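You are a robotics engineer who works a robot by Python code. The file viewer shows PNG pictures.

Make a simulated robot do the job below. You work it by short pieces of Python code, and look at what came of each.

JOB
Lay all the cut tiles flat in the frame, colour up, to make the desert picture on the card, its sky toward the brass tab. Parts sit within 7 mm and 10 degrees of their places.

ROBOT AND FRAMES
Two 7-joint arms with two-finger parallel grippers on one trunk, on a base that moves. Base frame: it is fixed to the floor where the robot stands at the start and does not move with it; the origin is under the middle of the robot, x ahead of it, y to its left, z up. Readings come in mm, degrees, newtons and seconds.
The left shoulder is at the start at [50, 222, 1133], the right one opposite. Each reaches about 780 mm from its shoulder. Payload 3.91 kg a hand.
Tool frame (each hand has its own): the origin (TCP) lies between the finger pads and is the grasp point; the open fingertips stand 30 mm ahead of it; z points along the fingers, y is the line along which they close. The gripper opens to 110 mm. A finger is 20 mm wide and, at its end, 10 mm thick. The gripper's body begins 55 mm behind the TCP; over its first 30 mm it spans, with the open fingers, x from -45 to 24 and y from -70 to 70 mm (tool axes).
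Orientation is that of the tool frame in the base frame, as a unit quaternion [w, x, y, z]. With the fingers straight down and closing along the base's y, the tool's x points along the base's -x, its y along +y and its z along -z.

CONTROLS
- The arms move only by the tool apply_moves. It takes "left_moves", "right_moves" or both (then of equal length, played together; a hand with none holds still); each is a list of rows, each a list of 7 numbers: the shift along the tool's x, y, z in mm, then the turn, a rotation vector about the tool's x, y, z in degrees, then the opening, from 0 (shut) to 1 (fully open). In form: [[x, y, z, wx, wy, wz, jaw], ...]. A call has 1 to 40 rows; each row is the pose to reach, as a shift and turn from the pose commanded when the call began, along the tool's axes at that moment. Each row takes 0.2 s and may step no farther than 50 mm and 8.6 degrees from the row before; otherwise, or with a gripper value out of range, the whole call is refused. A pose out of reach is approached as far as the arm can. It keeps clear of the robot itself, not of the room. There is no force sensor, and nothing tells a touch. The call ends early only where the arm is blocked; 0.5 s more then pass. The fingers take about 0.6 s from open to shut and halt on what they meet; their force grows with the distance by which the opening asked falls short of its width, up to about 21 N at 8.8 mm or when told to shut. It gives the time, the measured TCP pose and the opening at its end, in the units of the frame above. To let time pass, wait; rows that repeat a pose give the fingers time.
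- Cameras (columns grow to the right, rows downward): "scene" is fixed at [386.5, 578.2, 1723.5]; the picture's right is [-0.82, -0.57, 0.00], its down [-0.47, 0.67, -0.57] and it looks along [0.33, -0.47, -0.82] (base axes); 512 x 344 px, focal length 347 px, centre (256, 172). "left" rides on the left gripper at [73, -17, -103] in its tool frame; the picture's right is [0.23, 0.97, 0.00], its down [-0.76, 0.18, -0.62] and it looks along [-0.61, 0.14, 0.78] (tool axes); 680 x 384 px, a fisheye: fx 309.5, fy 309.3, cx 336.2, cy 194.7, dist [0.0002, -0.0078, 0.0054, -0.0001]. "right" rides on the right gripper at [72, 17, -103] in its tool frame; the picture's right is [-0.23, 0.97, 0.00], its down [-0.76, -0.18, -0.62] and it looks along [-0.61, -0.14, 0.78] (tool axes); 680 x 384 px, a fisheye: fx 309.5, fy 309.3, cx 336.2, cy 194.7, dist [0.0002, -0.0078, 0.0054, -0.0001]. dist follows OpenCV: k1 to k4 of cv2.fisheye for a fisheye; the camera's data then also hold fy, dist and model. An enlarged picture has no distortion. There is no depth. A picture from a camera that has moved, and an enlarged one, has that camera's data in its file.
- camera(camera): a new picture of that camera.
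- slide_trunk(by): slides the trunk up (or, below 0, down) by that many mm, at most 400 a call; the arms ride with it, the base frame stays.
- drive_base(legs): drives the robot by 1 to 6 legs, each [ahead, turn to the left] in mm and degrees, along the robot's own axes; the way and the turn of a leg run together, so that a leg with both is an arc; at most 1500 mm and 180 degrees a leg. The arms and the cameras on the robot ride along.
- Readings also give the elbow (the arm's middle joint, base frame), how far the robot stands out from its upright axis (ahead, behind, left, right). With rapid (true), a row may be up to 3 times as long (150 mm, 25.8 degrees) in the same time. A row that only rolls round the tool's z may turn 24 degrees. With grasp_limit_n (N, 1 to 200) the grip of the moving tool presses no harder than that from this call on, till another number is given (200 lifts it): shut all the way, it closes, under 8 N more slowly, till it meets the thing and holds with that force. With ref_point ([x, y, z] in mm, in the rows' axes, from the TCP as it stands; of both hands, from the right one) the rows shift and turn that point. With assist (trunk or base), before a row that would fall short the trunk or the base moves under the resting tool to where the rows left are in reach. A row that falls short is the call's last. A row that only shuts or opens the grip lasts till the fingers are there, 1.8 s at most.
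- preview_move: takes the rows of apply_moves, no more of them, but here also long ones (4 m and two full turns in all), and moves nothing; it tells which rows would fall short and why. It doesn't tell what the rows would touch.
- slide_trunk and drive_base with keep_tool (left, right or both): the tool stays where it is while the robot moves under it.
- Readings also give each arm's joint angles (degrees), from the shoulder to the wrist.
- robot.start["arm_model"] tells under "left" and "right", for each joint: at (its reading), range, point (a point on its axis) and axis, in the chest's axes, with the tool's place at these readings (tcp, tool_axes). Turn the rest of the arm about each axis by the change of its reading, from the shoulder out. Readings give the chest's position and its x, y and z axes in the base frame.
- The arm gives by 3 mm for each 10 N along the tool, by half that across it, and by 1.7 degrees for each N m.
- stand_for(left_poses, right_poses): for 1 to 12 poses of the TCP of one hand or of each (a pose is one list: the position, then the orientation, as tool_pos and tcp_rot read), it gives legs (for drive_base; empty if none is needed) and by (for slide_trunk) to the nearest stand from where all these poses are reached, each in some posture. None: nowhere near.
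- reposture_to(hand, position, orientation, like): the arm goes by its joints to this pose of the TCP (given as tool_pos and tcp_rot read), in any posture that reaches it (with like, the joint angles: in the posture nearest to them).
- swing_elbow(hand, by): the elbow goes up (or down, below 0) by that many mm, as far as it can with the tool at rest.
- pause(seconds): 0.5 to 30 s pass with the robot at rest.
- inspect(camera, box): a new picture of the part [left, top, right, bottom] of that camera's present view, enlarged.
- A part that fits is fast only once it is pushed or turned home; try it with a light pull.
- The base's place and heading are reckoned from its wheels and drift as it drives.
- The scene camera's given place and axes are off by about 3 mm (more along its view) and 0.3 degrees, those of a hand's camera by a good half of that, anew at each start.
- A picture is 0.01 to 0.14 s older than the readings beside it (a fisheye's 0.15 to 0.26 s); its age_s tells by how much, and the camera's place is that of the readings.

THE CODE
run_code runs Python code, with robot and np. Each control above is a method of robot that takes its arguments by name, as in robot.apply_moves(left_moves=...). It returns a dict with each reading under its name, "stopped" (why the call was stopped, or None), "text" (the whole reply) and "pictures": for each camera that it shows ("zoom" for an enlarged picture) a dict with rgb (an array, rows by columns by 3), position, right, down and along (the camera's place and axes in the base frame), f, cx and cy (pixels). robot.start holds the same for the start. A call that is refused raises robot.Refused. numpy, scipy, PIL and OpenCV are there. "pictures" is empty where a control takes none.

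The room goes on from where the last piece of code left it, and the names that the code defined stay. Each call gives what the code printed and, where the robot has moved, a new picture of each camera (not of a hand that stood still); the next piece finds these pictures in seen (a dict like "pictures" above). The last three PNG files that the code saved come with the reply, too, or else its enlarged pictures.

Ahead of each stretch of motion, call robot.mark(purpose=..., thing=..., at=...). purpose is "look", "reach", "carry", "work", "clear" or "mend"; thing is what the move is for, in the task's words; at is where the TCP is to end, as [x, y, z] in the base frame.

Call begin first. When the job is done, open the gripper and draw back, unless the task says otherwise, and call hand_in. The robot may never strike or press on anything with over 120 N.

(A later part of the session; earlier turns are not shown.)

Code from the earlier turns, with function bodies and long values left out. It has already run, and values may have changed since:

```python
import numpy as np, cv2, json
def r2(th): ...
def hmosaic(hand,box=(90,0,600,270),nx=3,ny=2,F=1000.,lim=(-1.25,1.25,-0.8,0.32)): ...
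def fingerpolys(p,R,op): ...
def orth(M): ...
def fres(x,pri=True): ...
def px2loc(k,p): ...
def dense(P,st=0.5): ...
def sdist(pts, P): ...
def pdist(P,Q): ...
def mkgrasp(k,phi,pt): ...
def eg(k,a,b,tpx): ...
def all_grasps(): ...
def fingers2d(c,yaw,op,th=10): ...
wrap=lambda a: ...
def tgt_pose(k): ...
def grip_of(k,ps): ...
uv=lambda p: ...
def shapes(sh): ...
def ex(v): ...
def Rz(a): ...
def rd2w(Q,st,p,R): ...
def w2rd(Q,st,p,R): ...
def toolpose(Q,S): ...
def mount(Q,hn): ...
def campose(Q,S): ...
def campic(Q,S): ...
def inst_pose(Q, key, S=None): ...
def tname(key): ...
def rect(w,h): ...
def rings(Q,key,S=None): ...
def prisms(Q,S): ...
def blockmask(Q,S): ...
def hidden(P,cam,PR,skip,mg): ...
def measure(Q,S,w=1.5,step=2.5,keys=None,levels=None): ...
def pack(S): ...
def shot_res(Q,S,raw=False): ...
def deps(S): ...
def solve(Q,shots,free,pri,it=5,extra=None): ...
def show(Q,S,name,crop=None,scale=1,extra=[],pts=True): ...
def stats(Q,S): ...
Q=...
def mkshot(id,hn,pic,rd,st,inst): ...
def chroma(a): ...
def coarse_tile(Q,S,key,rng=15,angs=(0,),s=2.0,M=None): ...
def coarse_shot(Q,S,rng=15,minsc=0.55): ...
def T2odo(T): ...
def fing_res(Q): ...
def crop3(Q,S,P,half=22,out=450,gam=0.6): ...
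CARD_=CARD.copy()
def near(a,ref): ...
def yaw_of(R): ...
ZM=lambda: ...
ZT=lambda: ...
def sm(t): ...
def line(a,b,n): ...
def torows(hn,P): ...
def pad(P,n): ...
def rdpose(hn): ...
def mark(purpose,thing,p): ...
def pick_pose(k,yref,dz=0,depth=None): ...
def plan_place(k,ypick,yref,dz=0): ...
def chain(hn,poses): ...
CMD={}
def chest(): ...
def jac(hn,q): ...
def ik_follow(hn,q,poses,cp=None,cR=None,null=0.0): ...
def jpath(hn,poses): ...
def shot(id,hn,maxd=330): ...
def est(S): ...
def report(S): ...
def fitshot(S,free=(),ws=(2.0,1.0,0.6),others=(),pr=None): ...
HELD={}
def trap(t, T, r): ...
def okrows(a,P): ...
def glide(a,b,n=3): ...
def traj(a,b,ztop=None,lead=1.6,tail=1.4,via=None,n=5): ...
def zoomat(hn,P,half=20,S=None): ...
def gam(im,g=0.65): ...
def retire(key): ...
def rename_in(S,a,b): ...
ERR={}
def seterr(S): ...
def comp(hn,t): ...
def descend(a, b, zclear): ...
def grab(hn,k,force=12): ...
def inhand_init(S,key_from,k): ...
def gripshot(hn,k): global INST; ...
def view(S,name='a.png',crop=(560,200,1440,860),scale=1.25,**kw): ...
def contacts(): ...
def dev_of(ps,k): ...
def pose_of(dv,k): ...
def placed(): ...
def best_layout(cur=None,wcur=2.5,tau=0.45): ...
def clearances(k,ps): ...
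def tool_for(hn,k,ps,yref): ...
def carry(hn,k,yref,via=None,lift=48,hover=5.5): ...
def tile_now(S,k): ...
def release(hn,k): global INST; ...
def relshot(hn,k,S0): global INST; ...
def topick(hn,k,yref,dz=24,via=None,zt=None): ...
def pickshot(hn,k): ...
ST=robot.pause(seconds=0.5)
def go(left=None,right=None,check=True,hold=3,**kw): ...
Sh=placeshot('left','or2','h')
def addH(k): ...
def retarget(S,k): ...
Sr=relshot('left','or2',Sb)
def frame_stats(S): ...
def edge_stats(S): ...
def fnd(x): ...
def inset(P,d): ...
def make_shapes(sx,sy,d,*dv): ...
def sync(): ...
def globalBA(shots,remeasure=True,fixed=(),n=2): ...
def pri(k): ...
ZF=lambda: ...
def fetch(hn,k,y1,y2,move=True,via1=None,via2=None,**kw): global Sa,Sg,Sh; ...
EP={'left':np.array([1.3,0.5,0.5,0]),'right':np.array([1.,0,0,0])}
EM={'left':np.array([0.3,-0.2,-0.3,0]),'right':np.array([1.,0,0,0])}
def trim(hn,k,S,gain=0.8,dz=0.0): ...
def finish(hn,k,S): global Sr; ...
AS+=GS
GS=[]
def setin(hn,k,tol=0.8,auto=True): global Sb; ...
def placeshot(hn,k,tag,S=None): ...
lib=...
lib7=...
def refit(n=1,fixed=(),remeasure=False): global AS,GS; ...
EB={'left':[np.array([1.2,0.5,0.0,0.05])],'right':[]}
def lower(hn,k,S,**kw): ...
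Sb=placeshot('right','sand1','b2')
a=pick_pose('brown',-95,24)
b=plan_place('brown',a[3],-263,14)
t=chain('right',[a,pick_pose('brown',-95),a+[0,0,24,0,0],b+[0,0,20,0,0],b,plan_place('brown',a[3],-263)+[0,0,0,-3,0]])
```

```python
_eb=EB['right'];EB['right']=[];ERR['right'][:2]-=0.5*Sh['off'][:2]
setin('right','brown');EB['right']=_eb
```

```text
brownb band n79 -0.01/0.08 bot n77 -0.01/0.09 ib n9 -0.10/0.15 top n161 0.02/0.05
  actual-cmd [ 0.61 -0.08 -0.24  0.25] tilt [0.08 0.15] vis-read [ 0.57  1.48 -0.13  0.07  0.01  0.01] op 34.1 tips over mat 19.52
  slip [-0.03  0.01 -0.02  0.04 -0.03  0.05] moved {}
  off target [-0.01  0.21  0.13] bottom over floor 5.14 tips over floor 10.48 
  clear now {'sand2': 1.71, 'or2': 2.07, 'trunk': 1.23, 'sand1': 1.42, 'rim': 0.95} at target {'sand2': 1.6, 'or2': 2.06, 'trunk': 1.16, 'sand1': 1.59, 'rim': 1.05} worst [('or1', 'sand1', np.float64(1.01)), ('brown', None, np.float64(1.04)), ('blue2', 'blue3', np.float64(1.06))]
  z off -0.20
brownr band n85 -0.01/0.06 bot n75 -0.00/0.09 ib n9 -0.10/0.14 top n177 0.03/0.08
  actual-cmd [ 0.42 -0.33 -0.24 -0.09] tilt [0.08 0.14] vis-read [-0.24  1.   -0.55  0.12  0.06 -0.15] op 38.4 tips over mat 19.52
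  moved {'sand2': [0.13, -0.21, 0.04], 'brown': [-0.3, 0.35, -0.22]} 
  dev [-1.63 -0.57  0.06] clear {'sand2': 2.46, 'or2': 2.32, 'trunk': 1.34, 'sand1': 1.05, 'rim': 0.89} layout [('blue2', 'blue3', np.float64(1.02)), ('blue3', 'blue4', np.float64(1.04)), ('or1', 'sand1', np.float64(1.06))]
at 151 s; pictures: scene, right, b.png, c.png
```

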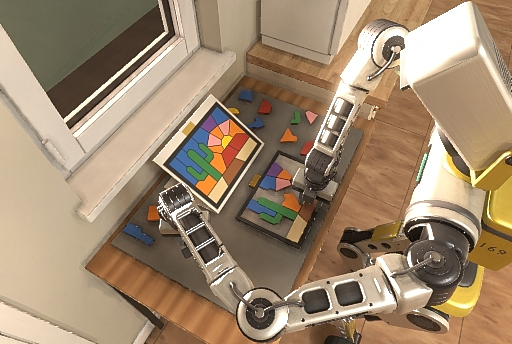

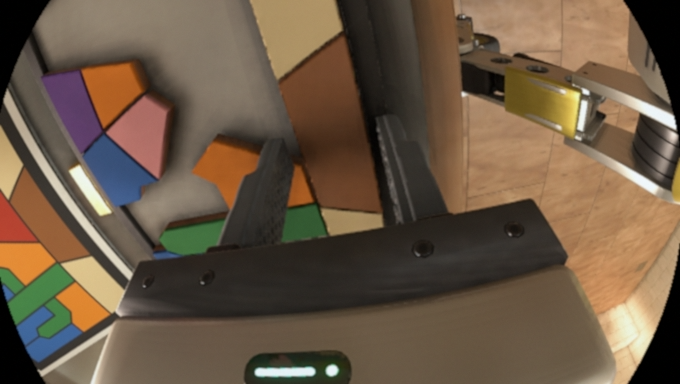

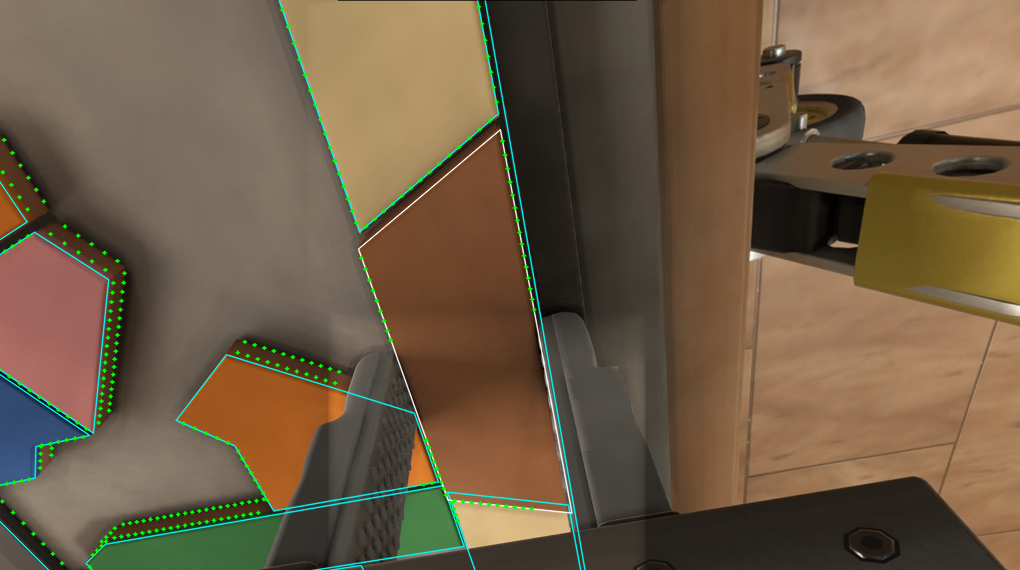

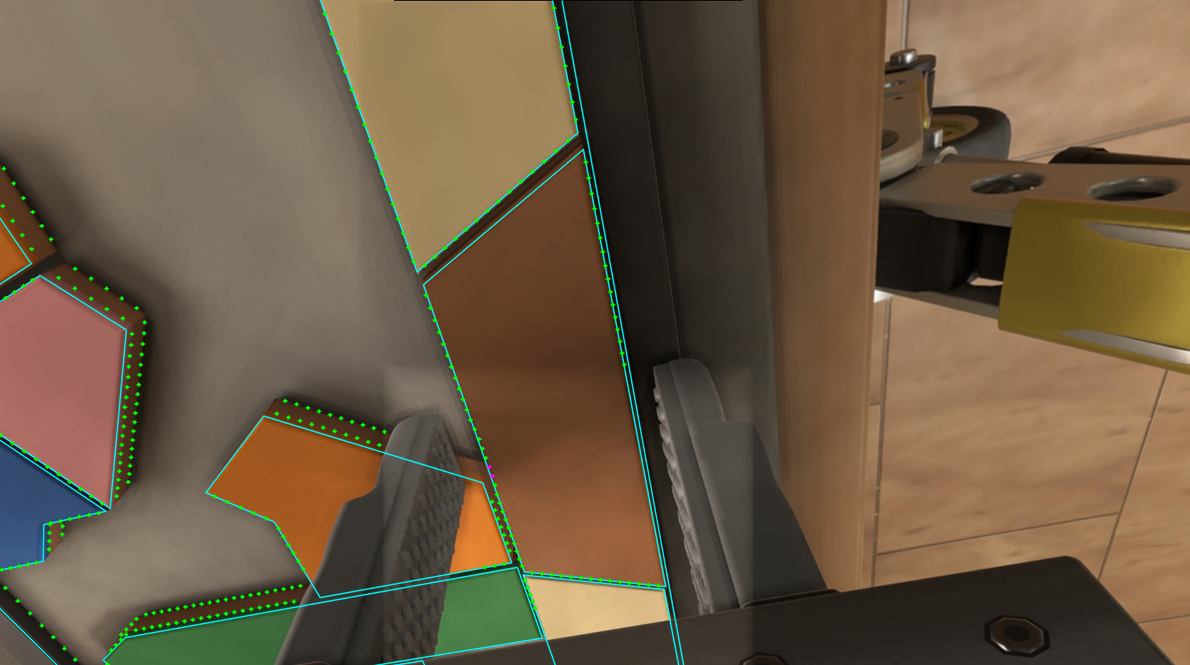

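```python
refit();seterr(Sr)
a=pick_pose('armR',-231,24);b=plan_place('armR',a[3],-173,14);t=chain('right',[CMD['right']+[0,0,25,0,0],a,pick_pose('armR',-231),a+[0,0,24,0,0],b+[0,0,20,0,0],b]);print(t)
if 'every row' in t: fetch('right','armR',-231,-173);print(ST['right_joint angles'],ST['right_elbow'])
```

```text
{'shape': [259.78, 179.88, 0.68, 0.02, -0.07, 0.22], 'thk': [8.71, 2.53], 'zm': [813.16], 'frd': [261.49, 181.59, 12.0, 7.93, 13.37], 'fr': [607.37, 82.5, -82.81], 'mt:left': [-1.29, 0.11, -0.37, -0.06, -0.11, 0.15], 'mt:right': [0.99, 1.62, -1.75, 0.07, -0.0, -0.1], 'fing': [0.64, -0.03]}
zi [1.12] {'sand2': [-1.06, -0.08, 0.29], 'or2': [-0.17, 0.47, -0.09], 'blue2': [0.16, -0.7, 0.12], 'armL': [-0.22, -0.49, -0.41], 'blue4': [-0.33, 0.46, 0.13], 'trunk': [-0.39, -0.71, -0.16], 'pink1': [-0.37, 0.39, 0.45], 'purple': [-0.13, 0.0, -0.13], 'or4': [0.64, 0.23, 0.14], 'sand1': [-1.13, -0.09, 0.21], 'brown': [-1.85, -0.56, -0.04]} 9s
[('blue2g', 0.85)]
every row is in reach
armRa band n112 0.03/0.09 bot n86 0.01/0.11 top n140 0.05/0.11
  actual-cmd [ 1.33 -0.32  0.07  0.01] tilt [ 0.07 -0.07] vis-read [-0.22  1.57 -1.11 -0.04 -0.02  0.03] op 31.5 tips over mat 29.68
  tile refit [ 0.03  0.06 -0.06] {'M:or5': (9, 1.0), 'M:armR': (65, 1.0), 'M:pink2': (66, 1.0), 'M:red1': (103, 1.0), 'M:blue3': (95, 0.84)}
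  colour check 0.79 [ 0.3 -0.4]
  finger room [(3.9, 'M:pink2'), (6.5, 'M:armR'), (46.2, 'M:or5')]
armR opening 17.9 width 18.5 t 157.5
armRg band n84 0.03/0.08 bot n77 0.00/0.10 top n93 0.04/0.14
  actual-cmd [ 1.1   0.27 -0.59  0.08] tilt [ 0.05 -0.04] vis-read [-0.06  0.13 -0.33 -0.03 -0.03  0.06] op 17.9 tips over mat 4.35
  shift on closing [ 0.14  0.13 -0.07]
  in hand [-9.62 -5.05 25.65 89.86  0.    0.  ]
armR dev [-0.34  0.43  0.04] layout min gap 1.01 fingers over ['blue4', 'pink1']
armRh band n110 0.02/0.05 bot n47 -0.00/0.03 ib n40 0.08/0.12 it n31 -0.13/0.19 top n220 0.00/0.04
  actual-cmd [ 1.23 -0.49 -0.24  0.26] tilt [-0.06 -0.13] vis-read [-0.56  0.18  0.1  -0.08  0.02  0.03] op 17.9 tips over mat 26.75
  slip [0.   0.03 0.   0.03 0.02 0.1 ] moved {}
  off target [ 0.91 -0.49  0.38] bottom over floor 13.31 tips over floor 17.70 
  clear now {'or2': 1.54, 'blue4': 0.49, 'trunk': 2.05, 'pink1': 1.34} at target {'or2': 1.33, 'blue4': 1.43, 'trunk': 1.42, 'pink1': 1.87} worst [('or1', 'sand1', np.float64(1.01)), ('blue2', 'blue3', np.float64(1.09)), ('armL', 'or1', np.float64(1.09))]
t 161.2
[97.9, 3.6, -114.1, 84.7, -79.3, 67.5, 76.7] [596.2, -162.7, 1164.6]
at 161 s; pictures: scene, right, a.png, b.png
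```

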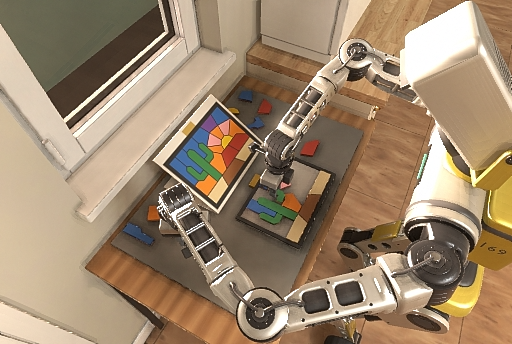

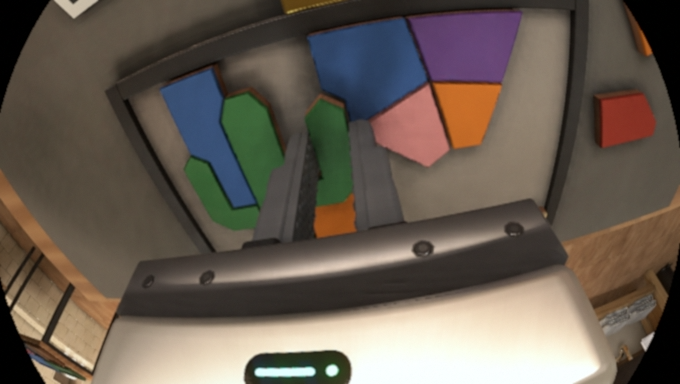

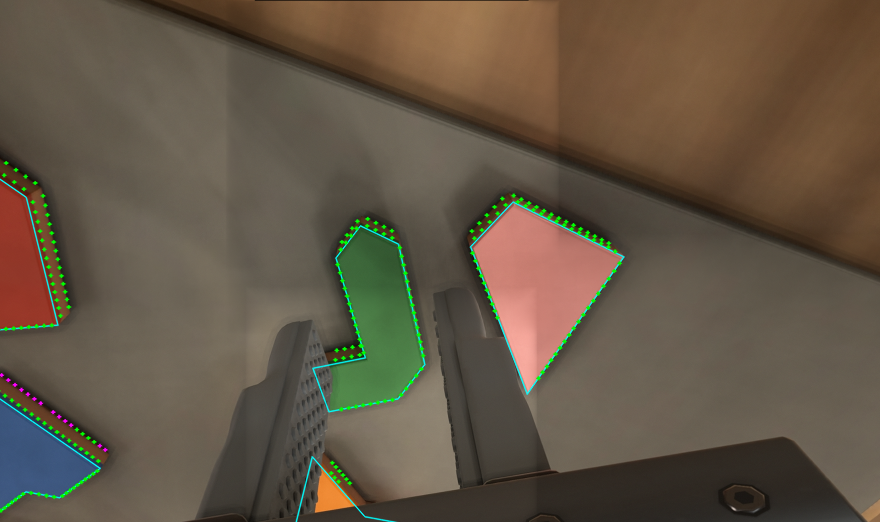

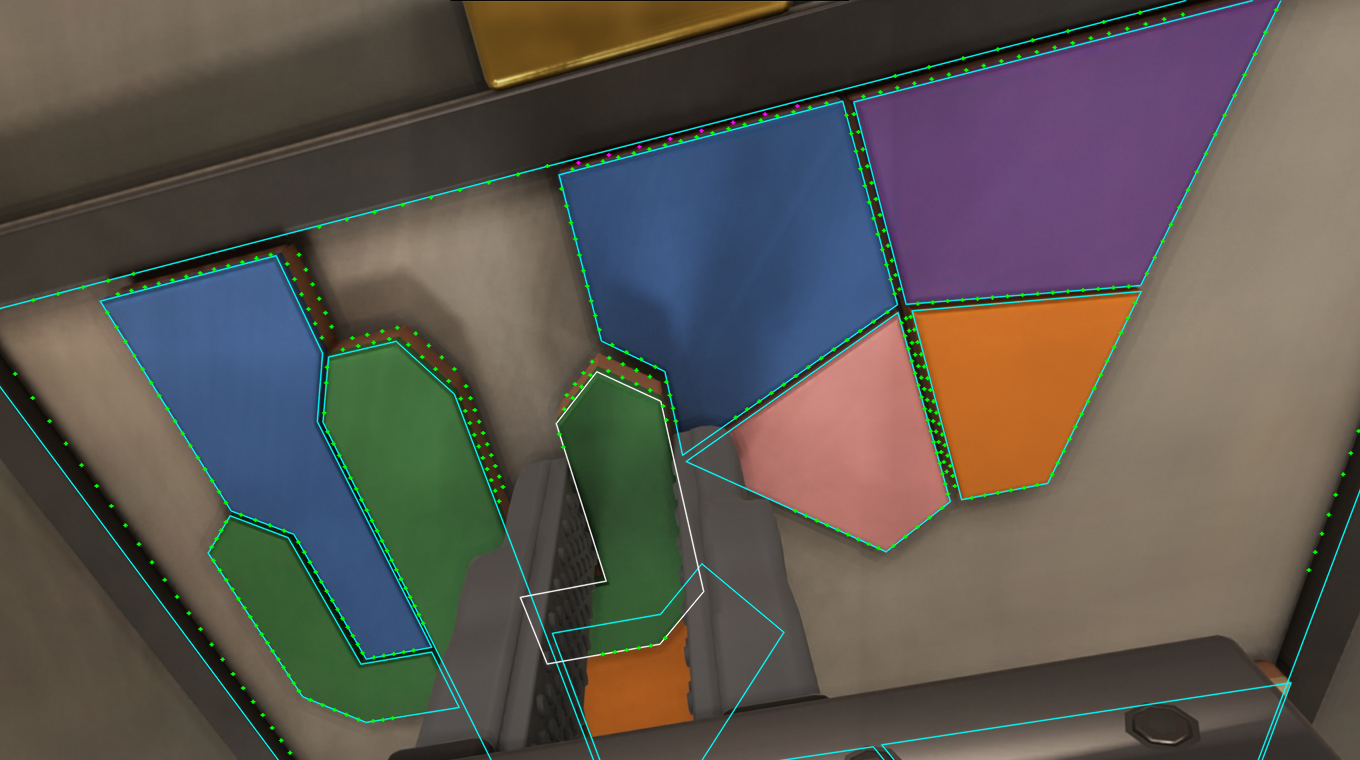

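```python
lib7=lib7.replace("t[2]-=0.5","t[2]-=(0.5 if hn=='left' else -0.1)");exec(lib7)
EB['right']=[]
def soften(hn,f=0.25): ERR[hn][[0,1,3]]-=f*Sh['off']
soften('right');setin('right','armR')
```

```text
armRb band n107 0.01/0.05 bot n47 -0.01/0.03 ib n34 0.09/0.13 it n29 -0.07/0.11 top n219 0.00/0.04
  actual-cmd [ 0.6  -0.03  0.25  0.01] tilt [-0.05 -0.11] vis-read [-0.17  0.08  0.36 -0.1  -0.03 -0.03] op 17.9 tips over mat 20.20
  slip [-0.01  0.02 -0.01  0.02 -0.    0.03] moved {}
  off target [-0.38  0.38 -0.06] bottom over floor 6.78 tips over floor 11.15 
  clear now {'or2': 1.06, 'blue4': 1.89, 'trunk': 1.04, 'pink1': 2.24} at target {'or2': 1.37, 'blue4': 1.49, 'trunk': 1.47, 'pink1': 1.83} worst [('or1', 'sand1', np.float64(1.03)), ('armL', 'or1', np.float64(1.1)), ('blue3', None, np.float64(1.11))]
  z off 0.49
armRr band n107 0.01/0.02 bot n43 -0.01/0.02 ib n34 0.03/0.05 it n33 -0.40/0.60 top n223 0.00/0.04
  actual-cmd [ 0.7  -0.06  0.37  0.06] tilt [-0.03 -0.08] vis-read [-0.07  0.06  0.38 -0.07  0.    0.02] op 22.7 tips over mat 20.33
  moved {} 
  dev [-0.51  0.31 -0.17] clear {'or2': 1.21, 'blue4': 1.61, 'trunk': 1.08, 'pink1': 2.19} layout [('blue2', 'blue3', np.float64(1.03)), ('or1', 'sand1', np.float64(1.05)), ('blue3', None, np.float64(1.08))]
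at 164 s; pictures: scene, right, b.png, c.png
```

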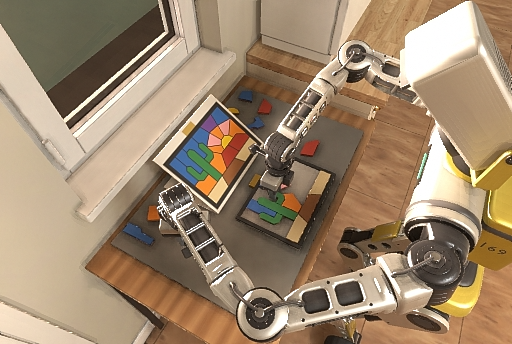

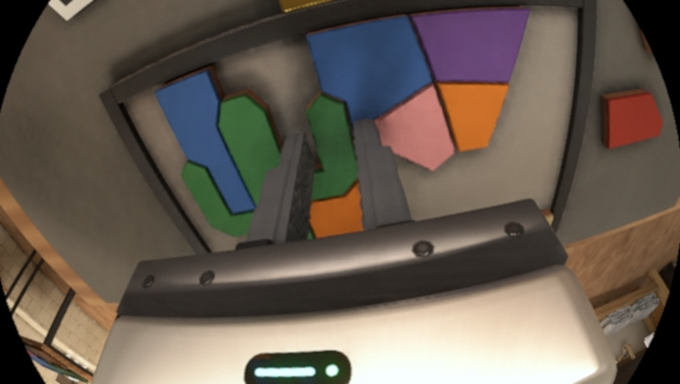

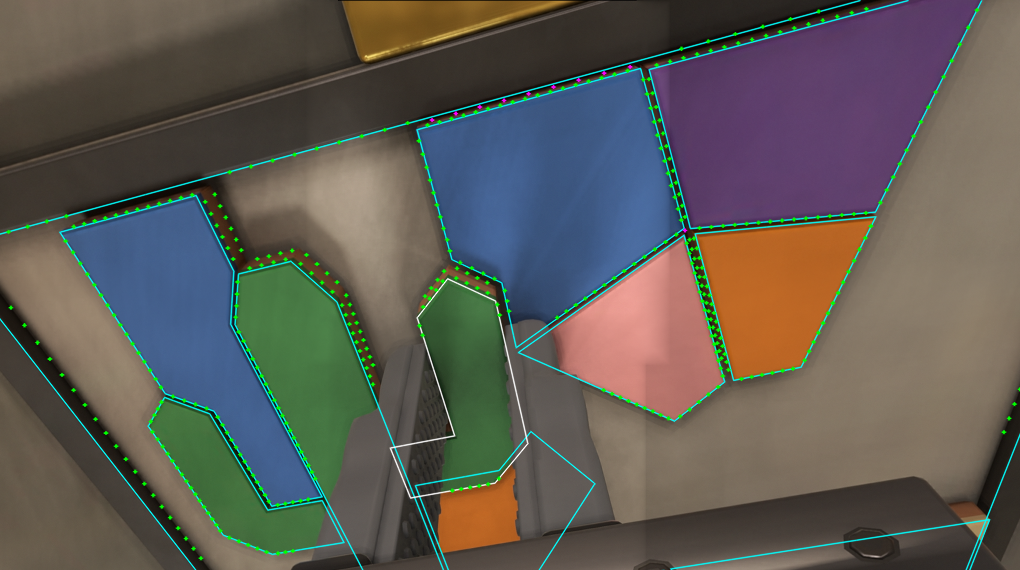

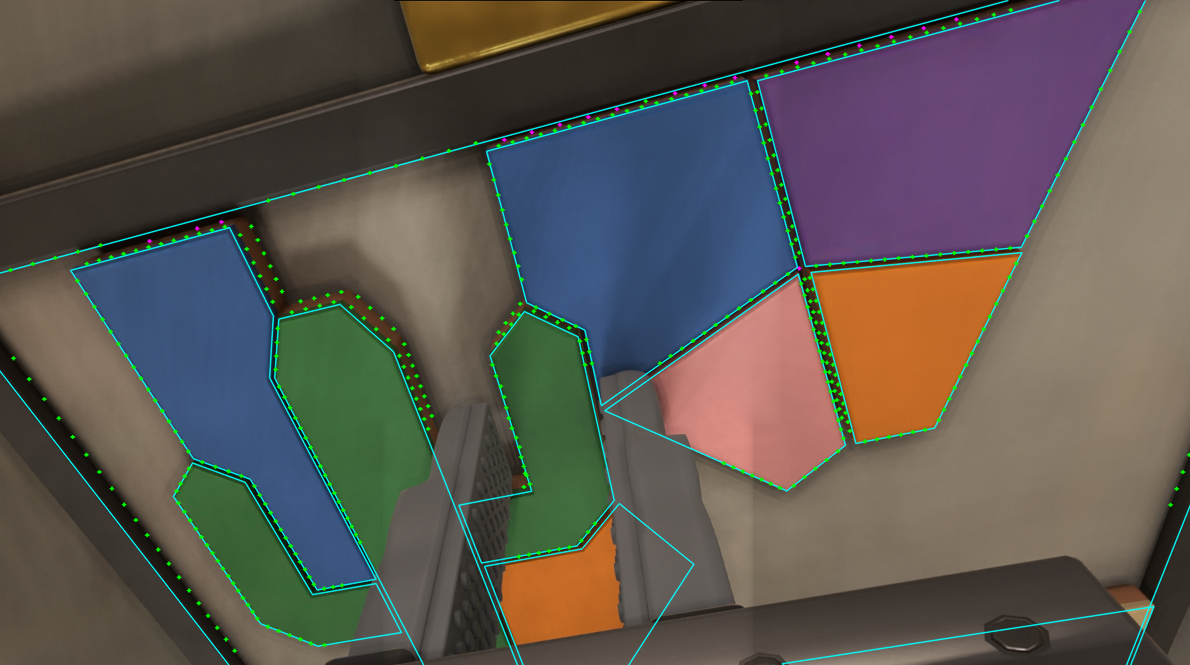

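```python
lib=lib.replace("                if key=='fr' and L=='ib':","""                if key=='fr' and L=='it':
                    for kk,poly,_,_ in PR:
                        if kk[0] in 'IH': ok&=sdist(P[:,:2],poly)>6
                if key=='fr' and L=='ib':""");exec(lib);CARD=CARD_.copy()
for S in GS+AS[-8:]: measure(Q,S,0.6,keys=['fr'])
EB['right']=[np.array([0.45,-0.08,0.1,0.05])]*2;EP['right']=EB['right'][0].copy()
refit();seterr(Sr)
def okchain(hn,k,y1,y2):
    a=pick_pose(k,y1,24);b=plan_place(k,a[3],y2,14);t=chain(hn,[CMD[hn]+[0,0,25,0,0],a,pick_pose(k,y1),a+[0,0,24,0,0],b+[0,0,20,0,0],b,b-[0,0,14,0,0]]);print(t);return 'every row' in t
if okchain('right','pink2',-268,-101): fetch('right','pink2',-268,-101);print(ST['right_joint angles'],ST['right_elbow'])
```

```text
{'shape': [259.79, 179.86, 0.67, 0.17, 0.01, 0.23], 'thk': [8.7, 2.52], 'zm': [813.18], 'frd': [261.44, 181.5, 12.0, 7.97, 13.33], 'fr': [607.38, 82.51, -82.8], 'mt:left': [-1.29, 0.11, -0.4, -0.06, -0.11, 0.15], 'mt:right': [1.0, 1.53, -1.76, 0.04, -0.01, -0.11], 'fing': [0.64, -0.03]}
zi [1.04] {'sand2': [-1.02, -0.1, 0.28], 'or2': [-0.12, 0.47, -0.11], 'blue2': [0.19, -0.64, 0.09], 'armL': [-0.22, -0.47, -0.42], 'blue4': [-0.26, 0.52, 0.13], 'trunk': [-0.35, -0.66, -0.16], 'pink1': [-0.28, 0.43, 0.44], 'purple': [-0.03, 0.07, -0.11], 'or4': [0.72, 0.25, 0.19], 'sand1': [-1.13, -0.09, 0.22], 'brown': [-1.85, -0.57, -0.06], 'armR': [-0.59, 0.13, -0.18]} 8s
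[('blue2g', 0.87)]
every row is in reach
pink2a band n53 0.06/0.11 bot n55 0.24/0.35 top n79 0.06/0.09
  actual-cmd [ 1.79  0.48 -0.27  0.11] tilt [0.11 0.22] vis-read [ 0.58  0.81 -0.71 -0.01  0.08  0.01] op 54.1 tips over mat 29.57
  tile refit [-0.05 -0.07  0.02] {'M:pink2': (75, 1.0), 'M:red1': (89, 0.88), 'M:blue5': (23, 0.52)}
  colour check 0.77 [0. 0.]
  finger room [(5.9, 'M:pink2'), (81.6, 'M:or5'), (85.3, 'M:red2')]
pink2 opening 41.6 width 42.4 t 170.8
pink2g band n39 -0.01/0.04 bot n40 0.16/0.28 top n35 -0.00/0.07
  actual-cmd [ 1.12  0.67 -0.21  0.2 ] tilt [-0.01  0.16] vis-read [0.06 0.58 0.08 0.02 0.01 0.04] op 41.6 tips over mat 5.66
  shift on closing [-0.74  0.26 -0.29]
  in hand [-1.91  4.63 26.98 17.73  0.    0.  ]
pink2 dev [ 0.84 -0.01  0.01] layout min gap 1.00 fingers over []
pink2h band n68 -0.03/0.05 bot n74 0.02/0.09 ib n22 -0.07/0.21 top n222 0.01/0.05
  actual-cmd [ 0.42  0.62 -0.5  -0.24] tilt [-0.11 -0.05] vis-read [-1.07  0.25 -0.06  0.01  0.06 -0.05] op 41.6 tips over mat 27.50
  slip [-0.02 -0.   -0.   -0.01  0.05  0.03] moved {}
  off target [-0.03  0.53 -0.29] bottom over floor 12.82 tips over floor 18.49 
  clear now {'purple': 2.11, 'or4': 0.88, 'rim': 2.4} at target {'purple': 2.47, 'or4': 1.51, 'rim': 1.89} worst [('or1', 'sand1', np.float64(1.0)), ('blue2', 'blue3', np.float64(1.02)), ('armL', 'or1', np.float64(1.07))]
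t 177.1
[96.5, 24.3, -111.8, 101.7, -88.0, 70.2, 3.8] [589.3, -268.0, 1157.0]
at 177 s; pictures: scene, right, a.png, b.png
```

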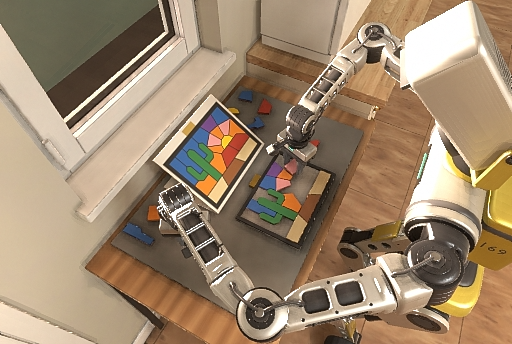

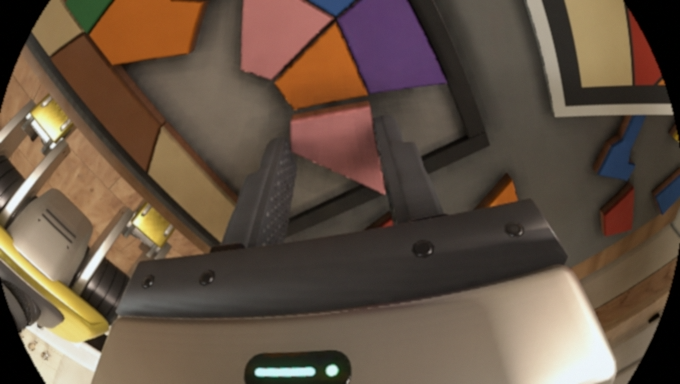

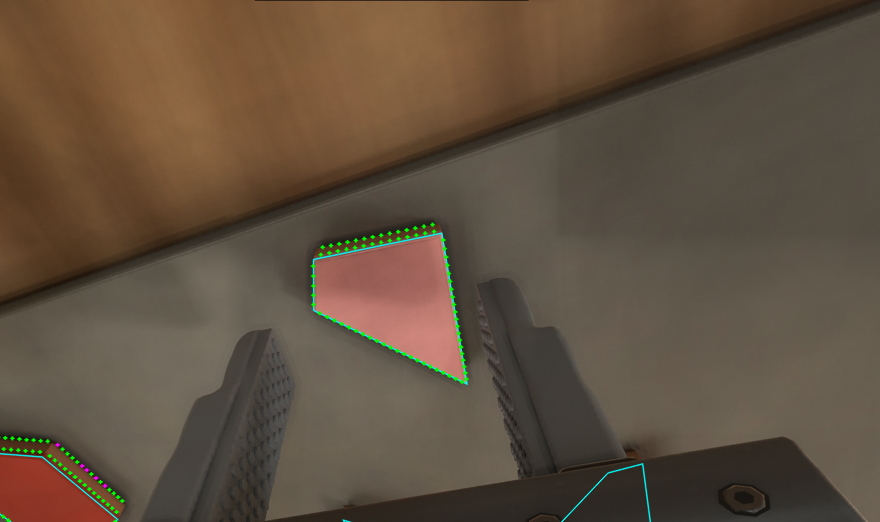

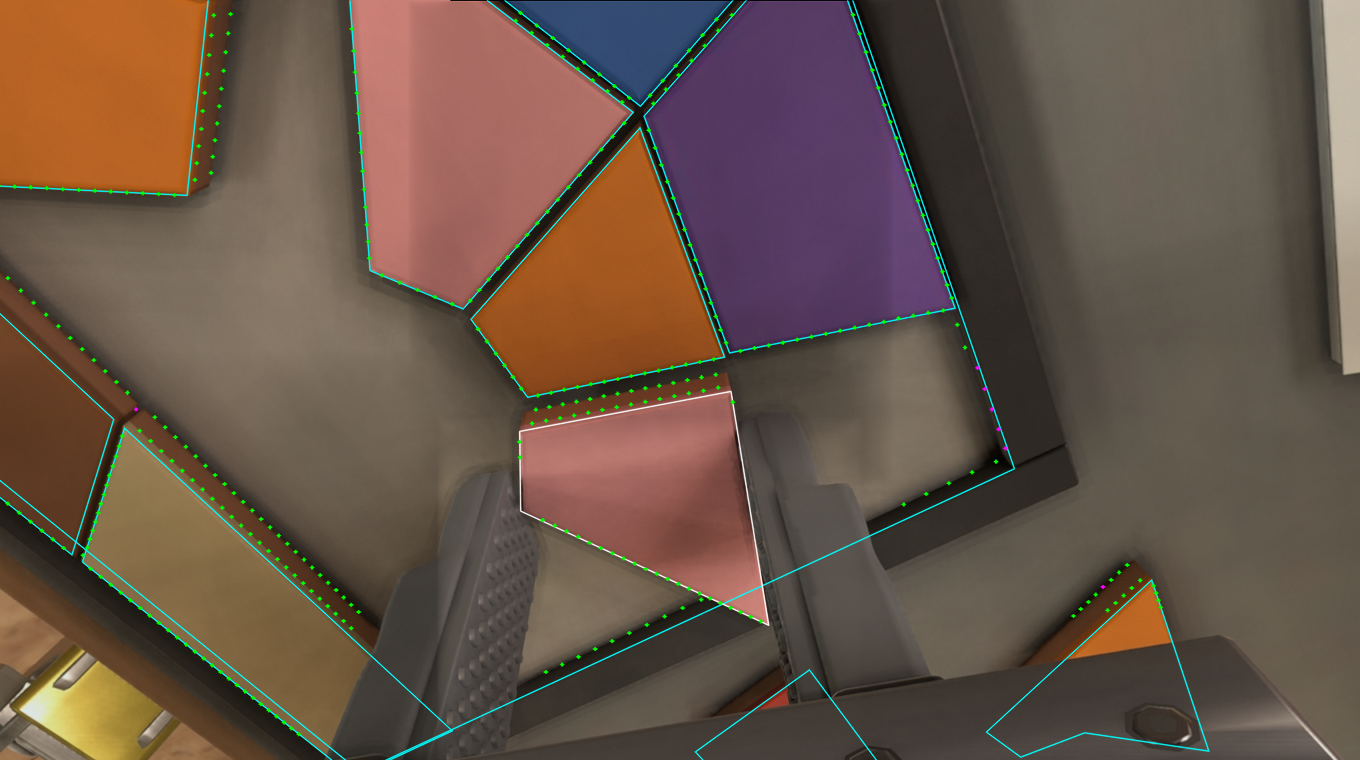

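```python
setin('right','pink2');EB['right'].append(ERR['right'].copy())
if 'right' not in HELD and okchain('right','red2',-79,-83): fetch('right','red2',-79,-83)
```

```text
pink2b band n50 -0.03/0.06 bot n55 0.08/0.13 ib n19 0.00/0.04 top n206 0.01/0.05
  actual-cmd [ 1.19 -0.17 -0.33  0.16] tilt [-0.13 -0.07] vis-read [-0.86  0.21 -0.08 -0.03  0.   -0.03] op 41.6 tips over mat 14.83
  slip [ 0.09 -0.03 -0.02 -0.04 -0.02  0.  ] moved {}
  off target [ 0.77 -0.41  0.21] bottom over floor 0.18 tips over floor 5.82 
  clear now {'purple': 2.45, 'or4': 1.82, 'rim': 1.46} at target {'purple': 2.55, 'or4': 1.51, 'rim': 1.94} worst [('or1', 'sand1', np.float64(1.0)), ('blue2', 'blue3', np.float64(1.02)), ('armL', 'or1', np.float64(1.07))]
  z off 0.07
NOT RELEASED, off 0.91
at 179 s; pictures: scene, right, b.png
```

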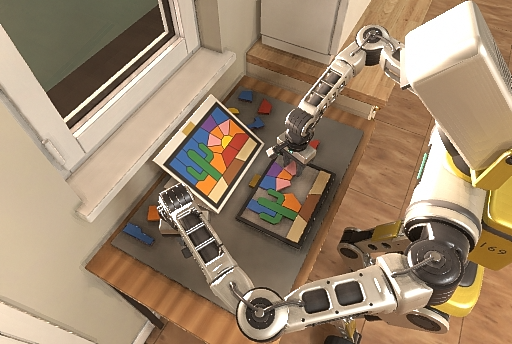

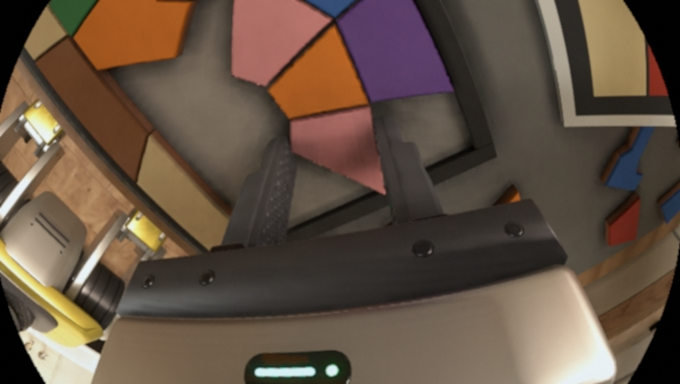

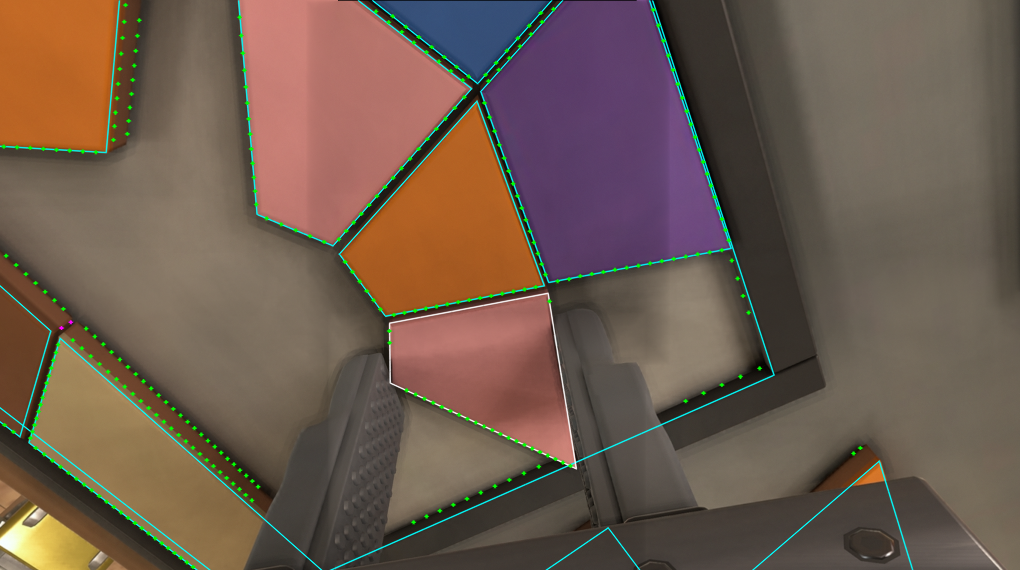

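```python
trim('right','pink2',Sb,gain=0.85);Sb=placeshot('right','pink2','b2')
if np.abs(Sb['off'][:2]).max()<0.7:
    finish('right','pink2',Sb)
    if okchain('right','red2',-79,-83): fetch('right','red2',-79,-83)
```

```text
trim [-0.73  0.36  0.   -0.21]
pink2b2 band n48 -0.03/0.05 bot n54 0.08/0.12 ib n20 0.01/0.03 top n208 0.01/0.04
  actual-cmd [ 0.43 -0.01 -0.3   0.36] tilt [-0.13 -0.09] vis-read [ 1.12  0.08 -1.06 -0.01 -0.03  0.  ] op 41.6 tips over mat 14.86
  slip [ 0.01 -0.01 -0.02 -0.02 -0.03  0.01] moved {}
  off target [-0.59  0.05  0.2 ] bottom over floor 0.23 tips over floor 5.85 
  clear now {'purple': 2.96, 'or4': 1.66, 'rim': 2.11} at target {'purple': 2.57, 'or4': 1.51, 'rim': 1.96} worst [('or1', 'sand1', np.float64(1.0)), ('blue2', 'blue3', np.float64(1.02)), ('armL', 'or1', np.float64(1.07))]
pink2r band n48 -0.03/0.04 bot n54 0.09/0.14 ib n19 -0.03/0.10 top n216 0.01/0.04
  actual-cmd [ 0.46 -0.03 -0.29 -0.05] tilt [-0.09 -0.08] vis-read [ 0.82  0.39 -0.22 -0.    0.02  0.11] op 45.7 tips over mat 14.87
  moved {'pink2': [-0.03, -0.24, 0.07]} 
  dev [ 0.84 -0.67  0.31] clear {'purple': 3.09, 'or4': 1.89, 'rim': 1.88} layout [('pink2', 'or5', np.float64(0.98)), ('or1', 'sand1', np.float64(1.0)), ('blue2', 'blue3', np.float64(1.02))]
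every row is in reach
red2a band n40 -0.03/0.05 bot n42 -0.02/0.04 top n128 0.00/0.05
  actual-cmd [ 0.82 -0.31 -0.52  0.13] tilt [ 0.25 -0.03] vis-read [ 0.04  0.17 -0.05 -0.01  0.04  0.1 ] op 52.0 tips over mat 29.25
  tile refit [ 0.06 -0.02 -0.03] {'M:or5': (88, 0.99), 'M:red2': (96, 1.0), 'I:sand2': (26, 1.0)}
  colour check 0.97 [0. 0.]
  finger room [(5.7, 'M:red2'), (14.0, 'M:or5'), (142.0, 'M:blue3')]
red2 opening 40.2 width 40.6 t 185.7
red2g band n42 -0.02/0.04 bot n42 -0.03/0.05 top n94 -0.01/0.04
  actual-cmd [0.51 0.13 0.   0.19] tilt [ 0.23 -0.07] vis-read [ 0.34  0.27 -0.04 -0.02 -0.01  0.1 ] op 40.2 tips over mat 6.12
  shift on closing [-0.08 -0.05 -0.01]
  in hand [-0.62 -1.19 27.42 -0.07  0.    0.  ]
red2 dev [-0.19 -0.19  0.22] layout min gap 0.92 fingers over ['sand2']
red2h band n70 0.02/0.05 bot n53 -0.04/0.07 ib n21 0.06/0.09 top n223 0.01/0.06
  actual-cmd [0.73 0.34 0.33 0.26] tilt [-0.12  0.16] vis-read [ 0.25  0.01  0.02 -0.06  0.09  0.  ] op 40.2 tips over mat 29.04
  slip [ 0.02  0.03 -0.05  0.04 -0.07 -0.13] moved {}
  off target [0.24 0.32 0.33] bottom over floor 13.96 tips over floor 20.02 
  clear now {'sand2': 1.37, 'rim': 2.05} at target {'sand2': 1.26, 'rim': 1.86} worst [('pink2', 'or5', np.float64(0.93)), ('or1', 'sand1', np.float64(1.0)), ('blue2', 'blue3', np.float64(1.02))]
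t 188.6
at 189 s; pictures: scene, right, c.png, a.png, b.png
```

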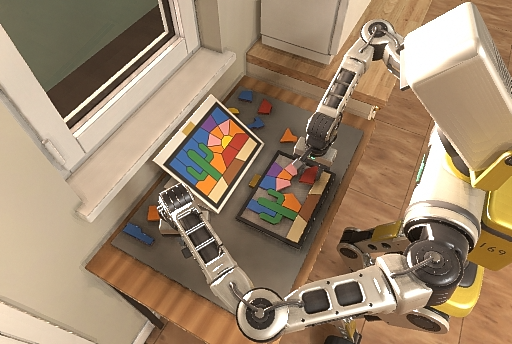

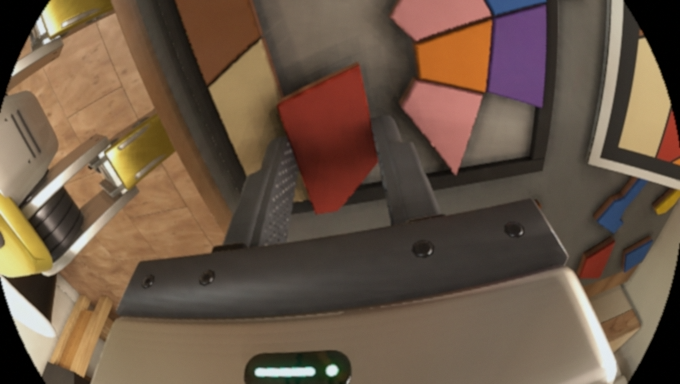

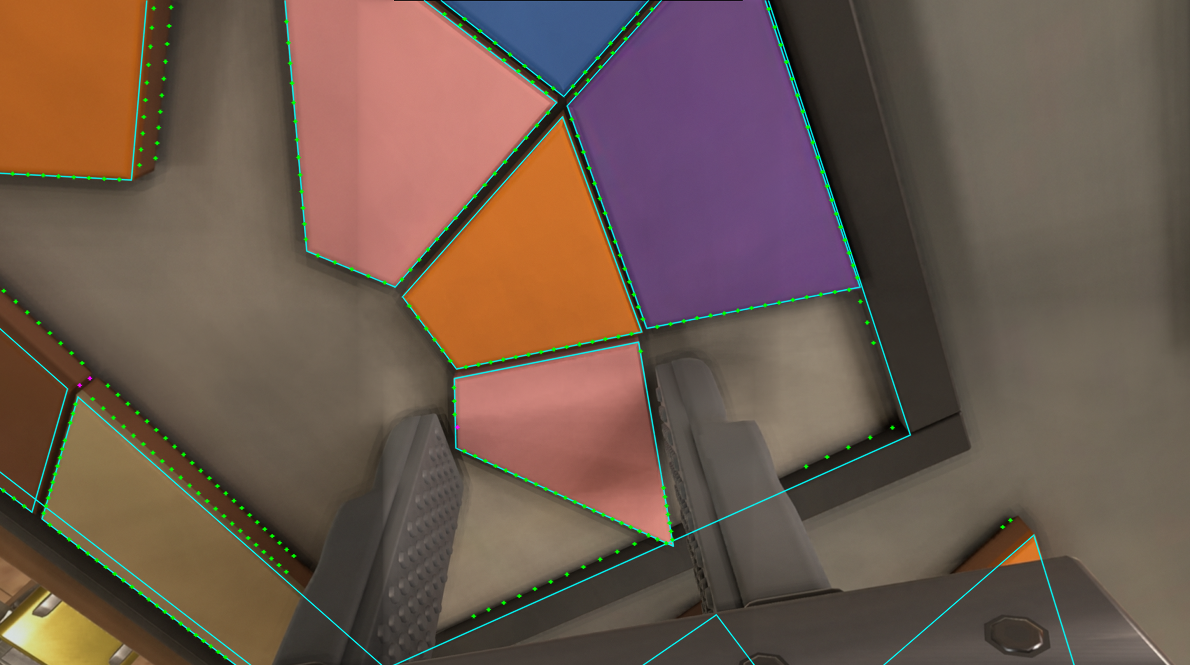

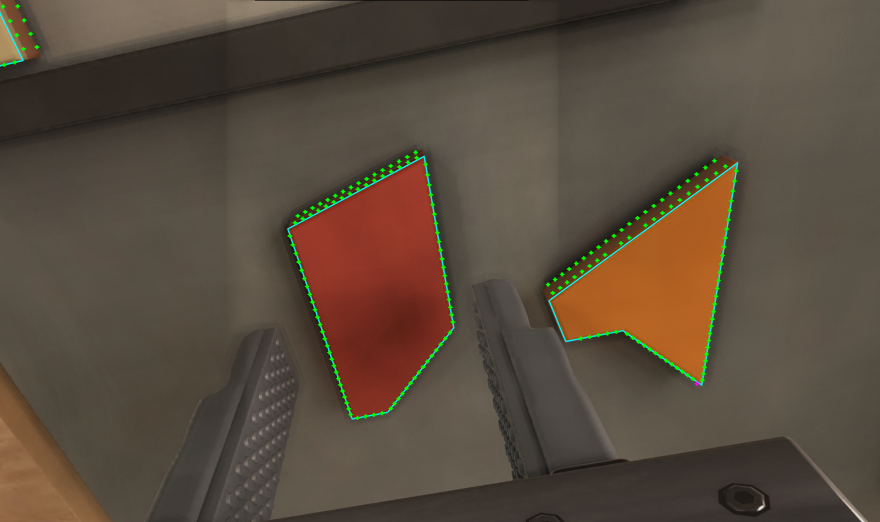

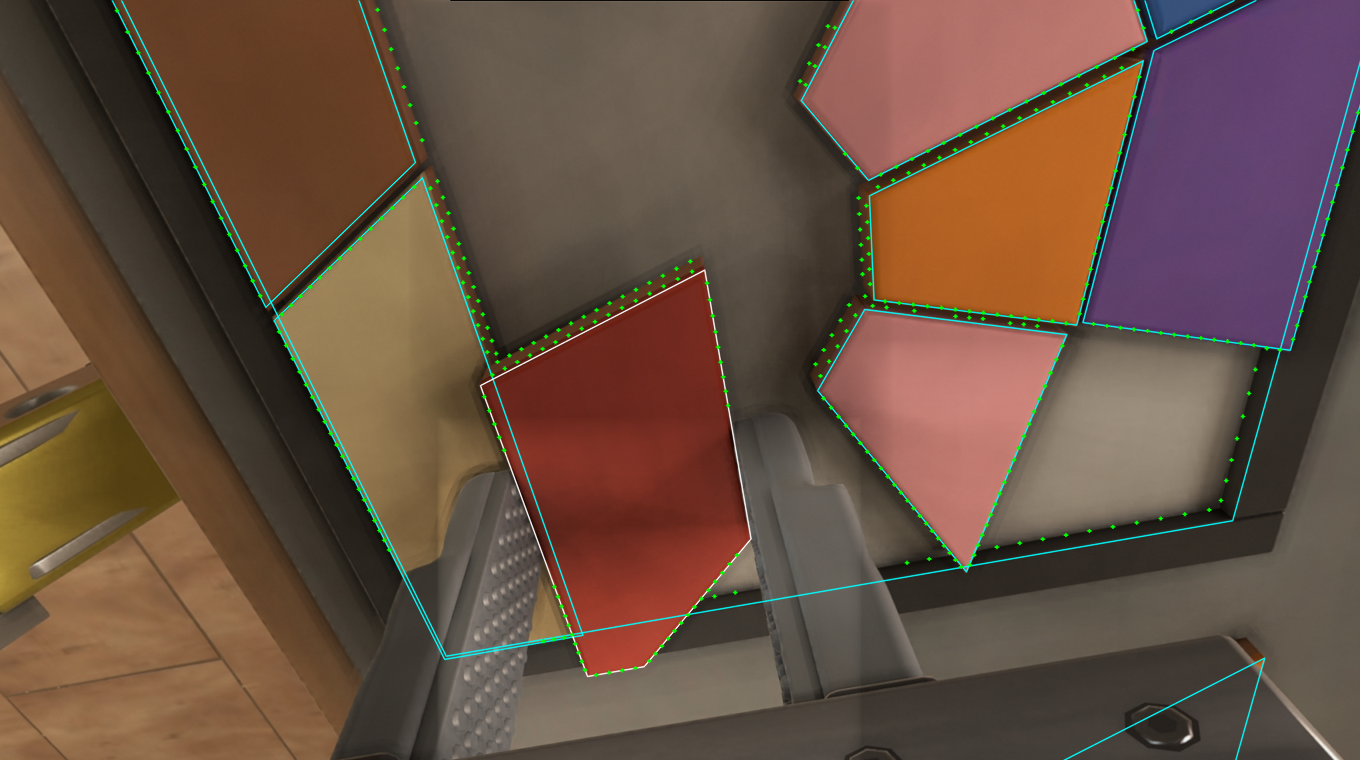

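```python
setin('right','red2',auto=False);EB['right'].append(ERR['right'].copy());print(dev_of(tile_now(Sb,'red2')[0],'red2'))
```

```text
red2b band n75 0.01/0.06 bot n52 -0.03/0.07 ib n22 0.07/0.11 top n219 0.01/0.07
  actual-cmd [ 0.71 -0.09 -0.18  0.02] tilt [-0.18  0.2 ] vis-read [-0.04 -0.21 -0.04 -0.04  0.15 -0.05] op 40.2 tips over mat 19.23
  slip [ 0.02 -0.   -0.03 -0.01 -0.06 -0.02] moved {}
  off target [-0.08 -0.25 -0.15] bottom over floor 4.18 tips over floor 10.21 
  clear now {'sand2': 1.05, 'rim': 1.69} at target {'sand2': 1.27, 'rim': 1.88} worst [('pink2', 'or5', np.float64(0.94)), ('or1', 'sand1', np.float64(1.0)), ('blue2', 'blue3', np.float64(1.01))]
  z off -0.43
NOT RELEASED, off 0.31
[ 0.02364792 -0.34222767  0.03580592]
at 190 s; pictures: scene, right, b.png
```

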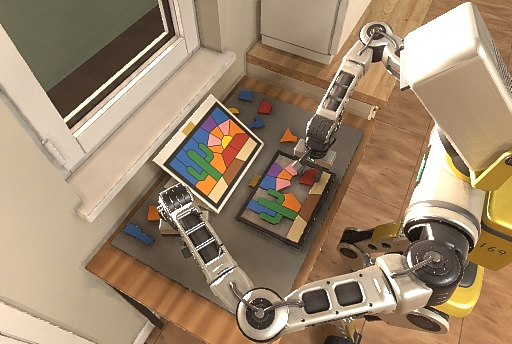

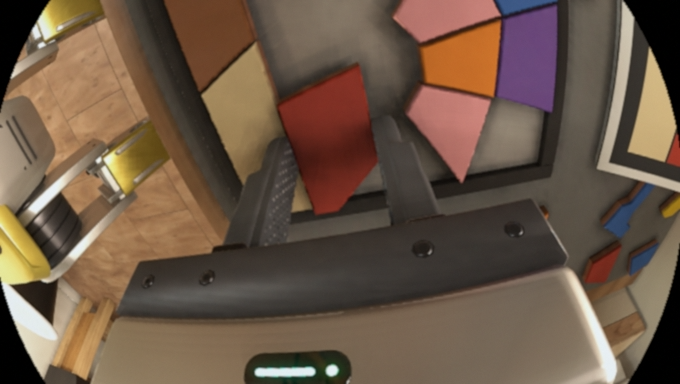

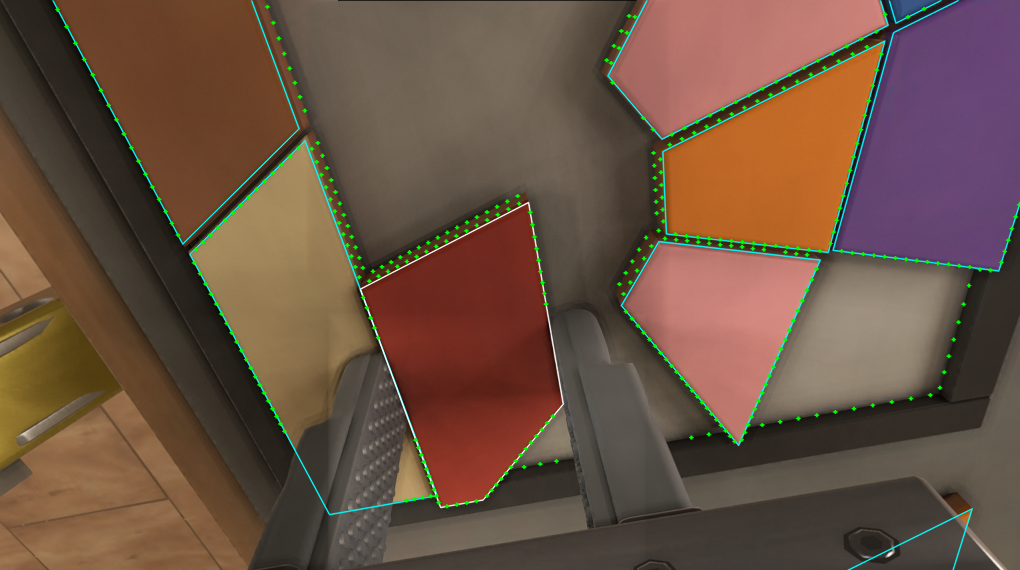

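```python
dv=dev_of(tile_now(Sb,'red2')[0],'red2');dv[1]-=0.8;dv[2]+=0.15
Sb['tgt']=pose_of(dv,'red2');trim('right','red2',Sb,gain=1.0,dz=0.2)
Sb=placeshot('right','red2','b2');print(dev_of(tile_now(Sb,'red2')[0],'red2'))
finish('right','red2',Sb)
```

```text
trim [-0.89 -0.18  0.2   0.15]
red2b2 band n76 0.02/0.06 bot n51 -0.03/0.06 ib n22 0.04/0.06 top n216 0.01/0.07
  actual-cmd [ 0.92 -0.45  0.5  -0.12] tilt [-0.14  0.15] vis-read [ 0.16  1.11  0.26 -0.03  0.08  0.01] op 40.2 tips over mat 20.10
  slip [ 0.01  0.01 -0.01  0.01 -0.03  0.02] moved {}
  off target [-0.7  -0.76 -0.12] bottom over floor 5.07 tips over floor 11.09 
  clear now {'sand2': 0.42, 'rim': 1.25} at target {'sand2': 1.28, 'rim': 1.89} worst [('pink2', 'or5', np.float64(0.96)), ('or1', 'sand1', np.float64(1.0)), ('blue2', 'blue3', np.float64(1.01))]
[ 0.45776582 -1.05893031  0.04934531]
red2r band n75 0.02/0.15 bot n51 -0.06/0.14 ib n23 -0.02/0.03 top n229 0.02/0.08
  actual-cmd [ 0.99 -0.65  0.2  -0.11] tilt [-0.05  0.05] vis-read [ 0.18  0.91 -0.09  0.05 -0.01  0.03] op 44.1 tips over mat 19.80
  moved {'red2': [0.07, -0.63, 0.29]} 
  dev [ 1.09 -1.07  0.34] clear {'sand2': 0.28, 'rim': 0.53} layout [('or1', 'sand1', np.float64(1.0)), ('blue2', 'blue3', np.float64(1.02)), ('or5', None, np.float64(1.07))]
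at 192 s; pictures: scene, right, c.png
```

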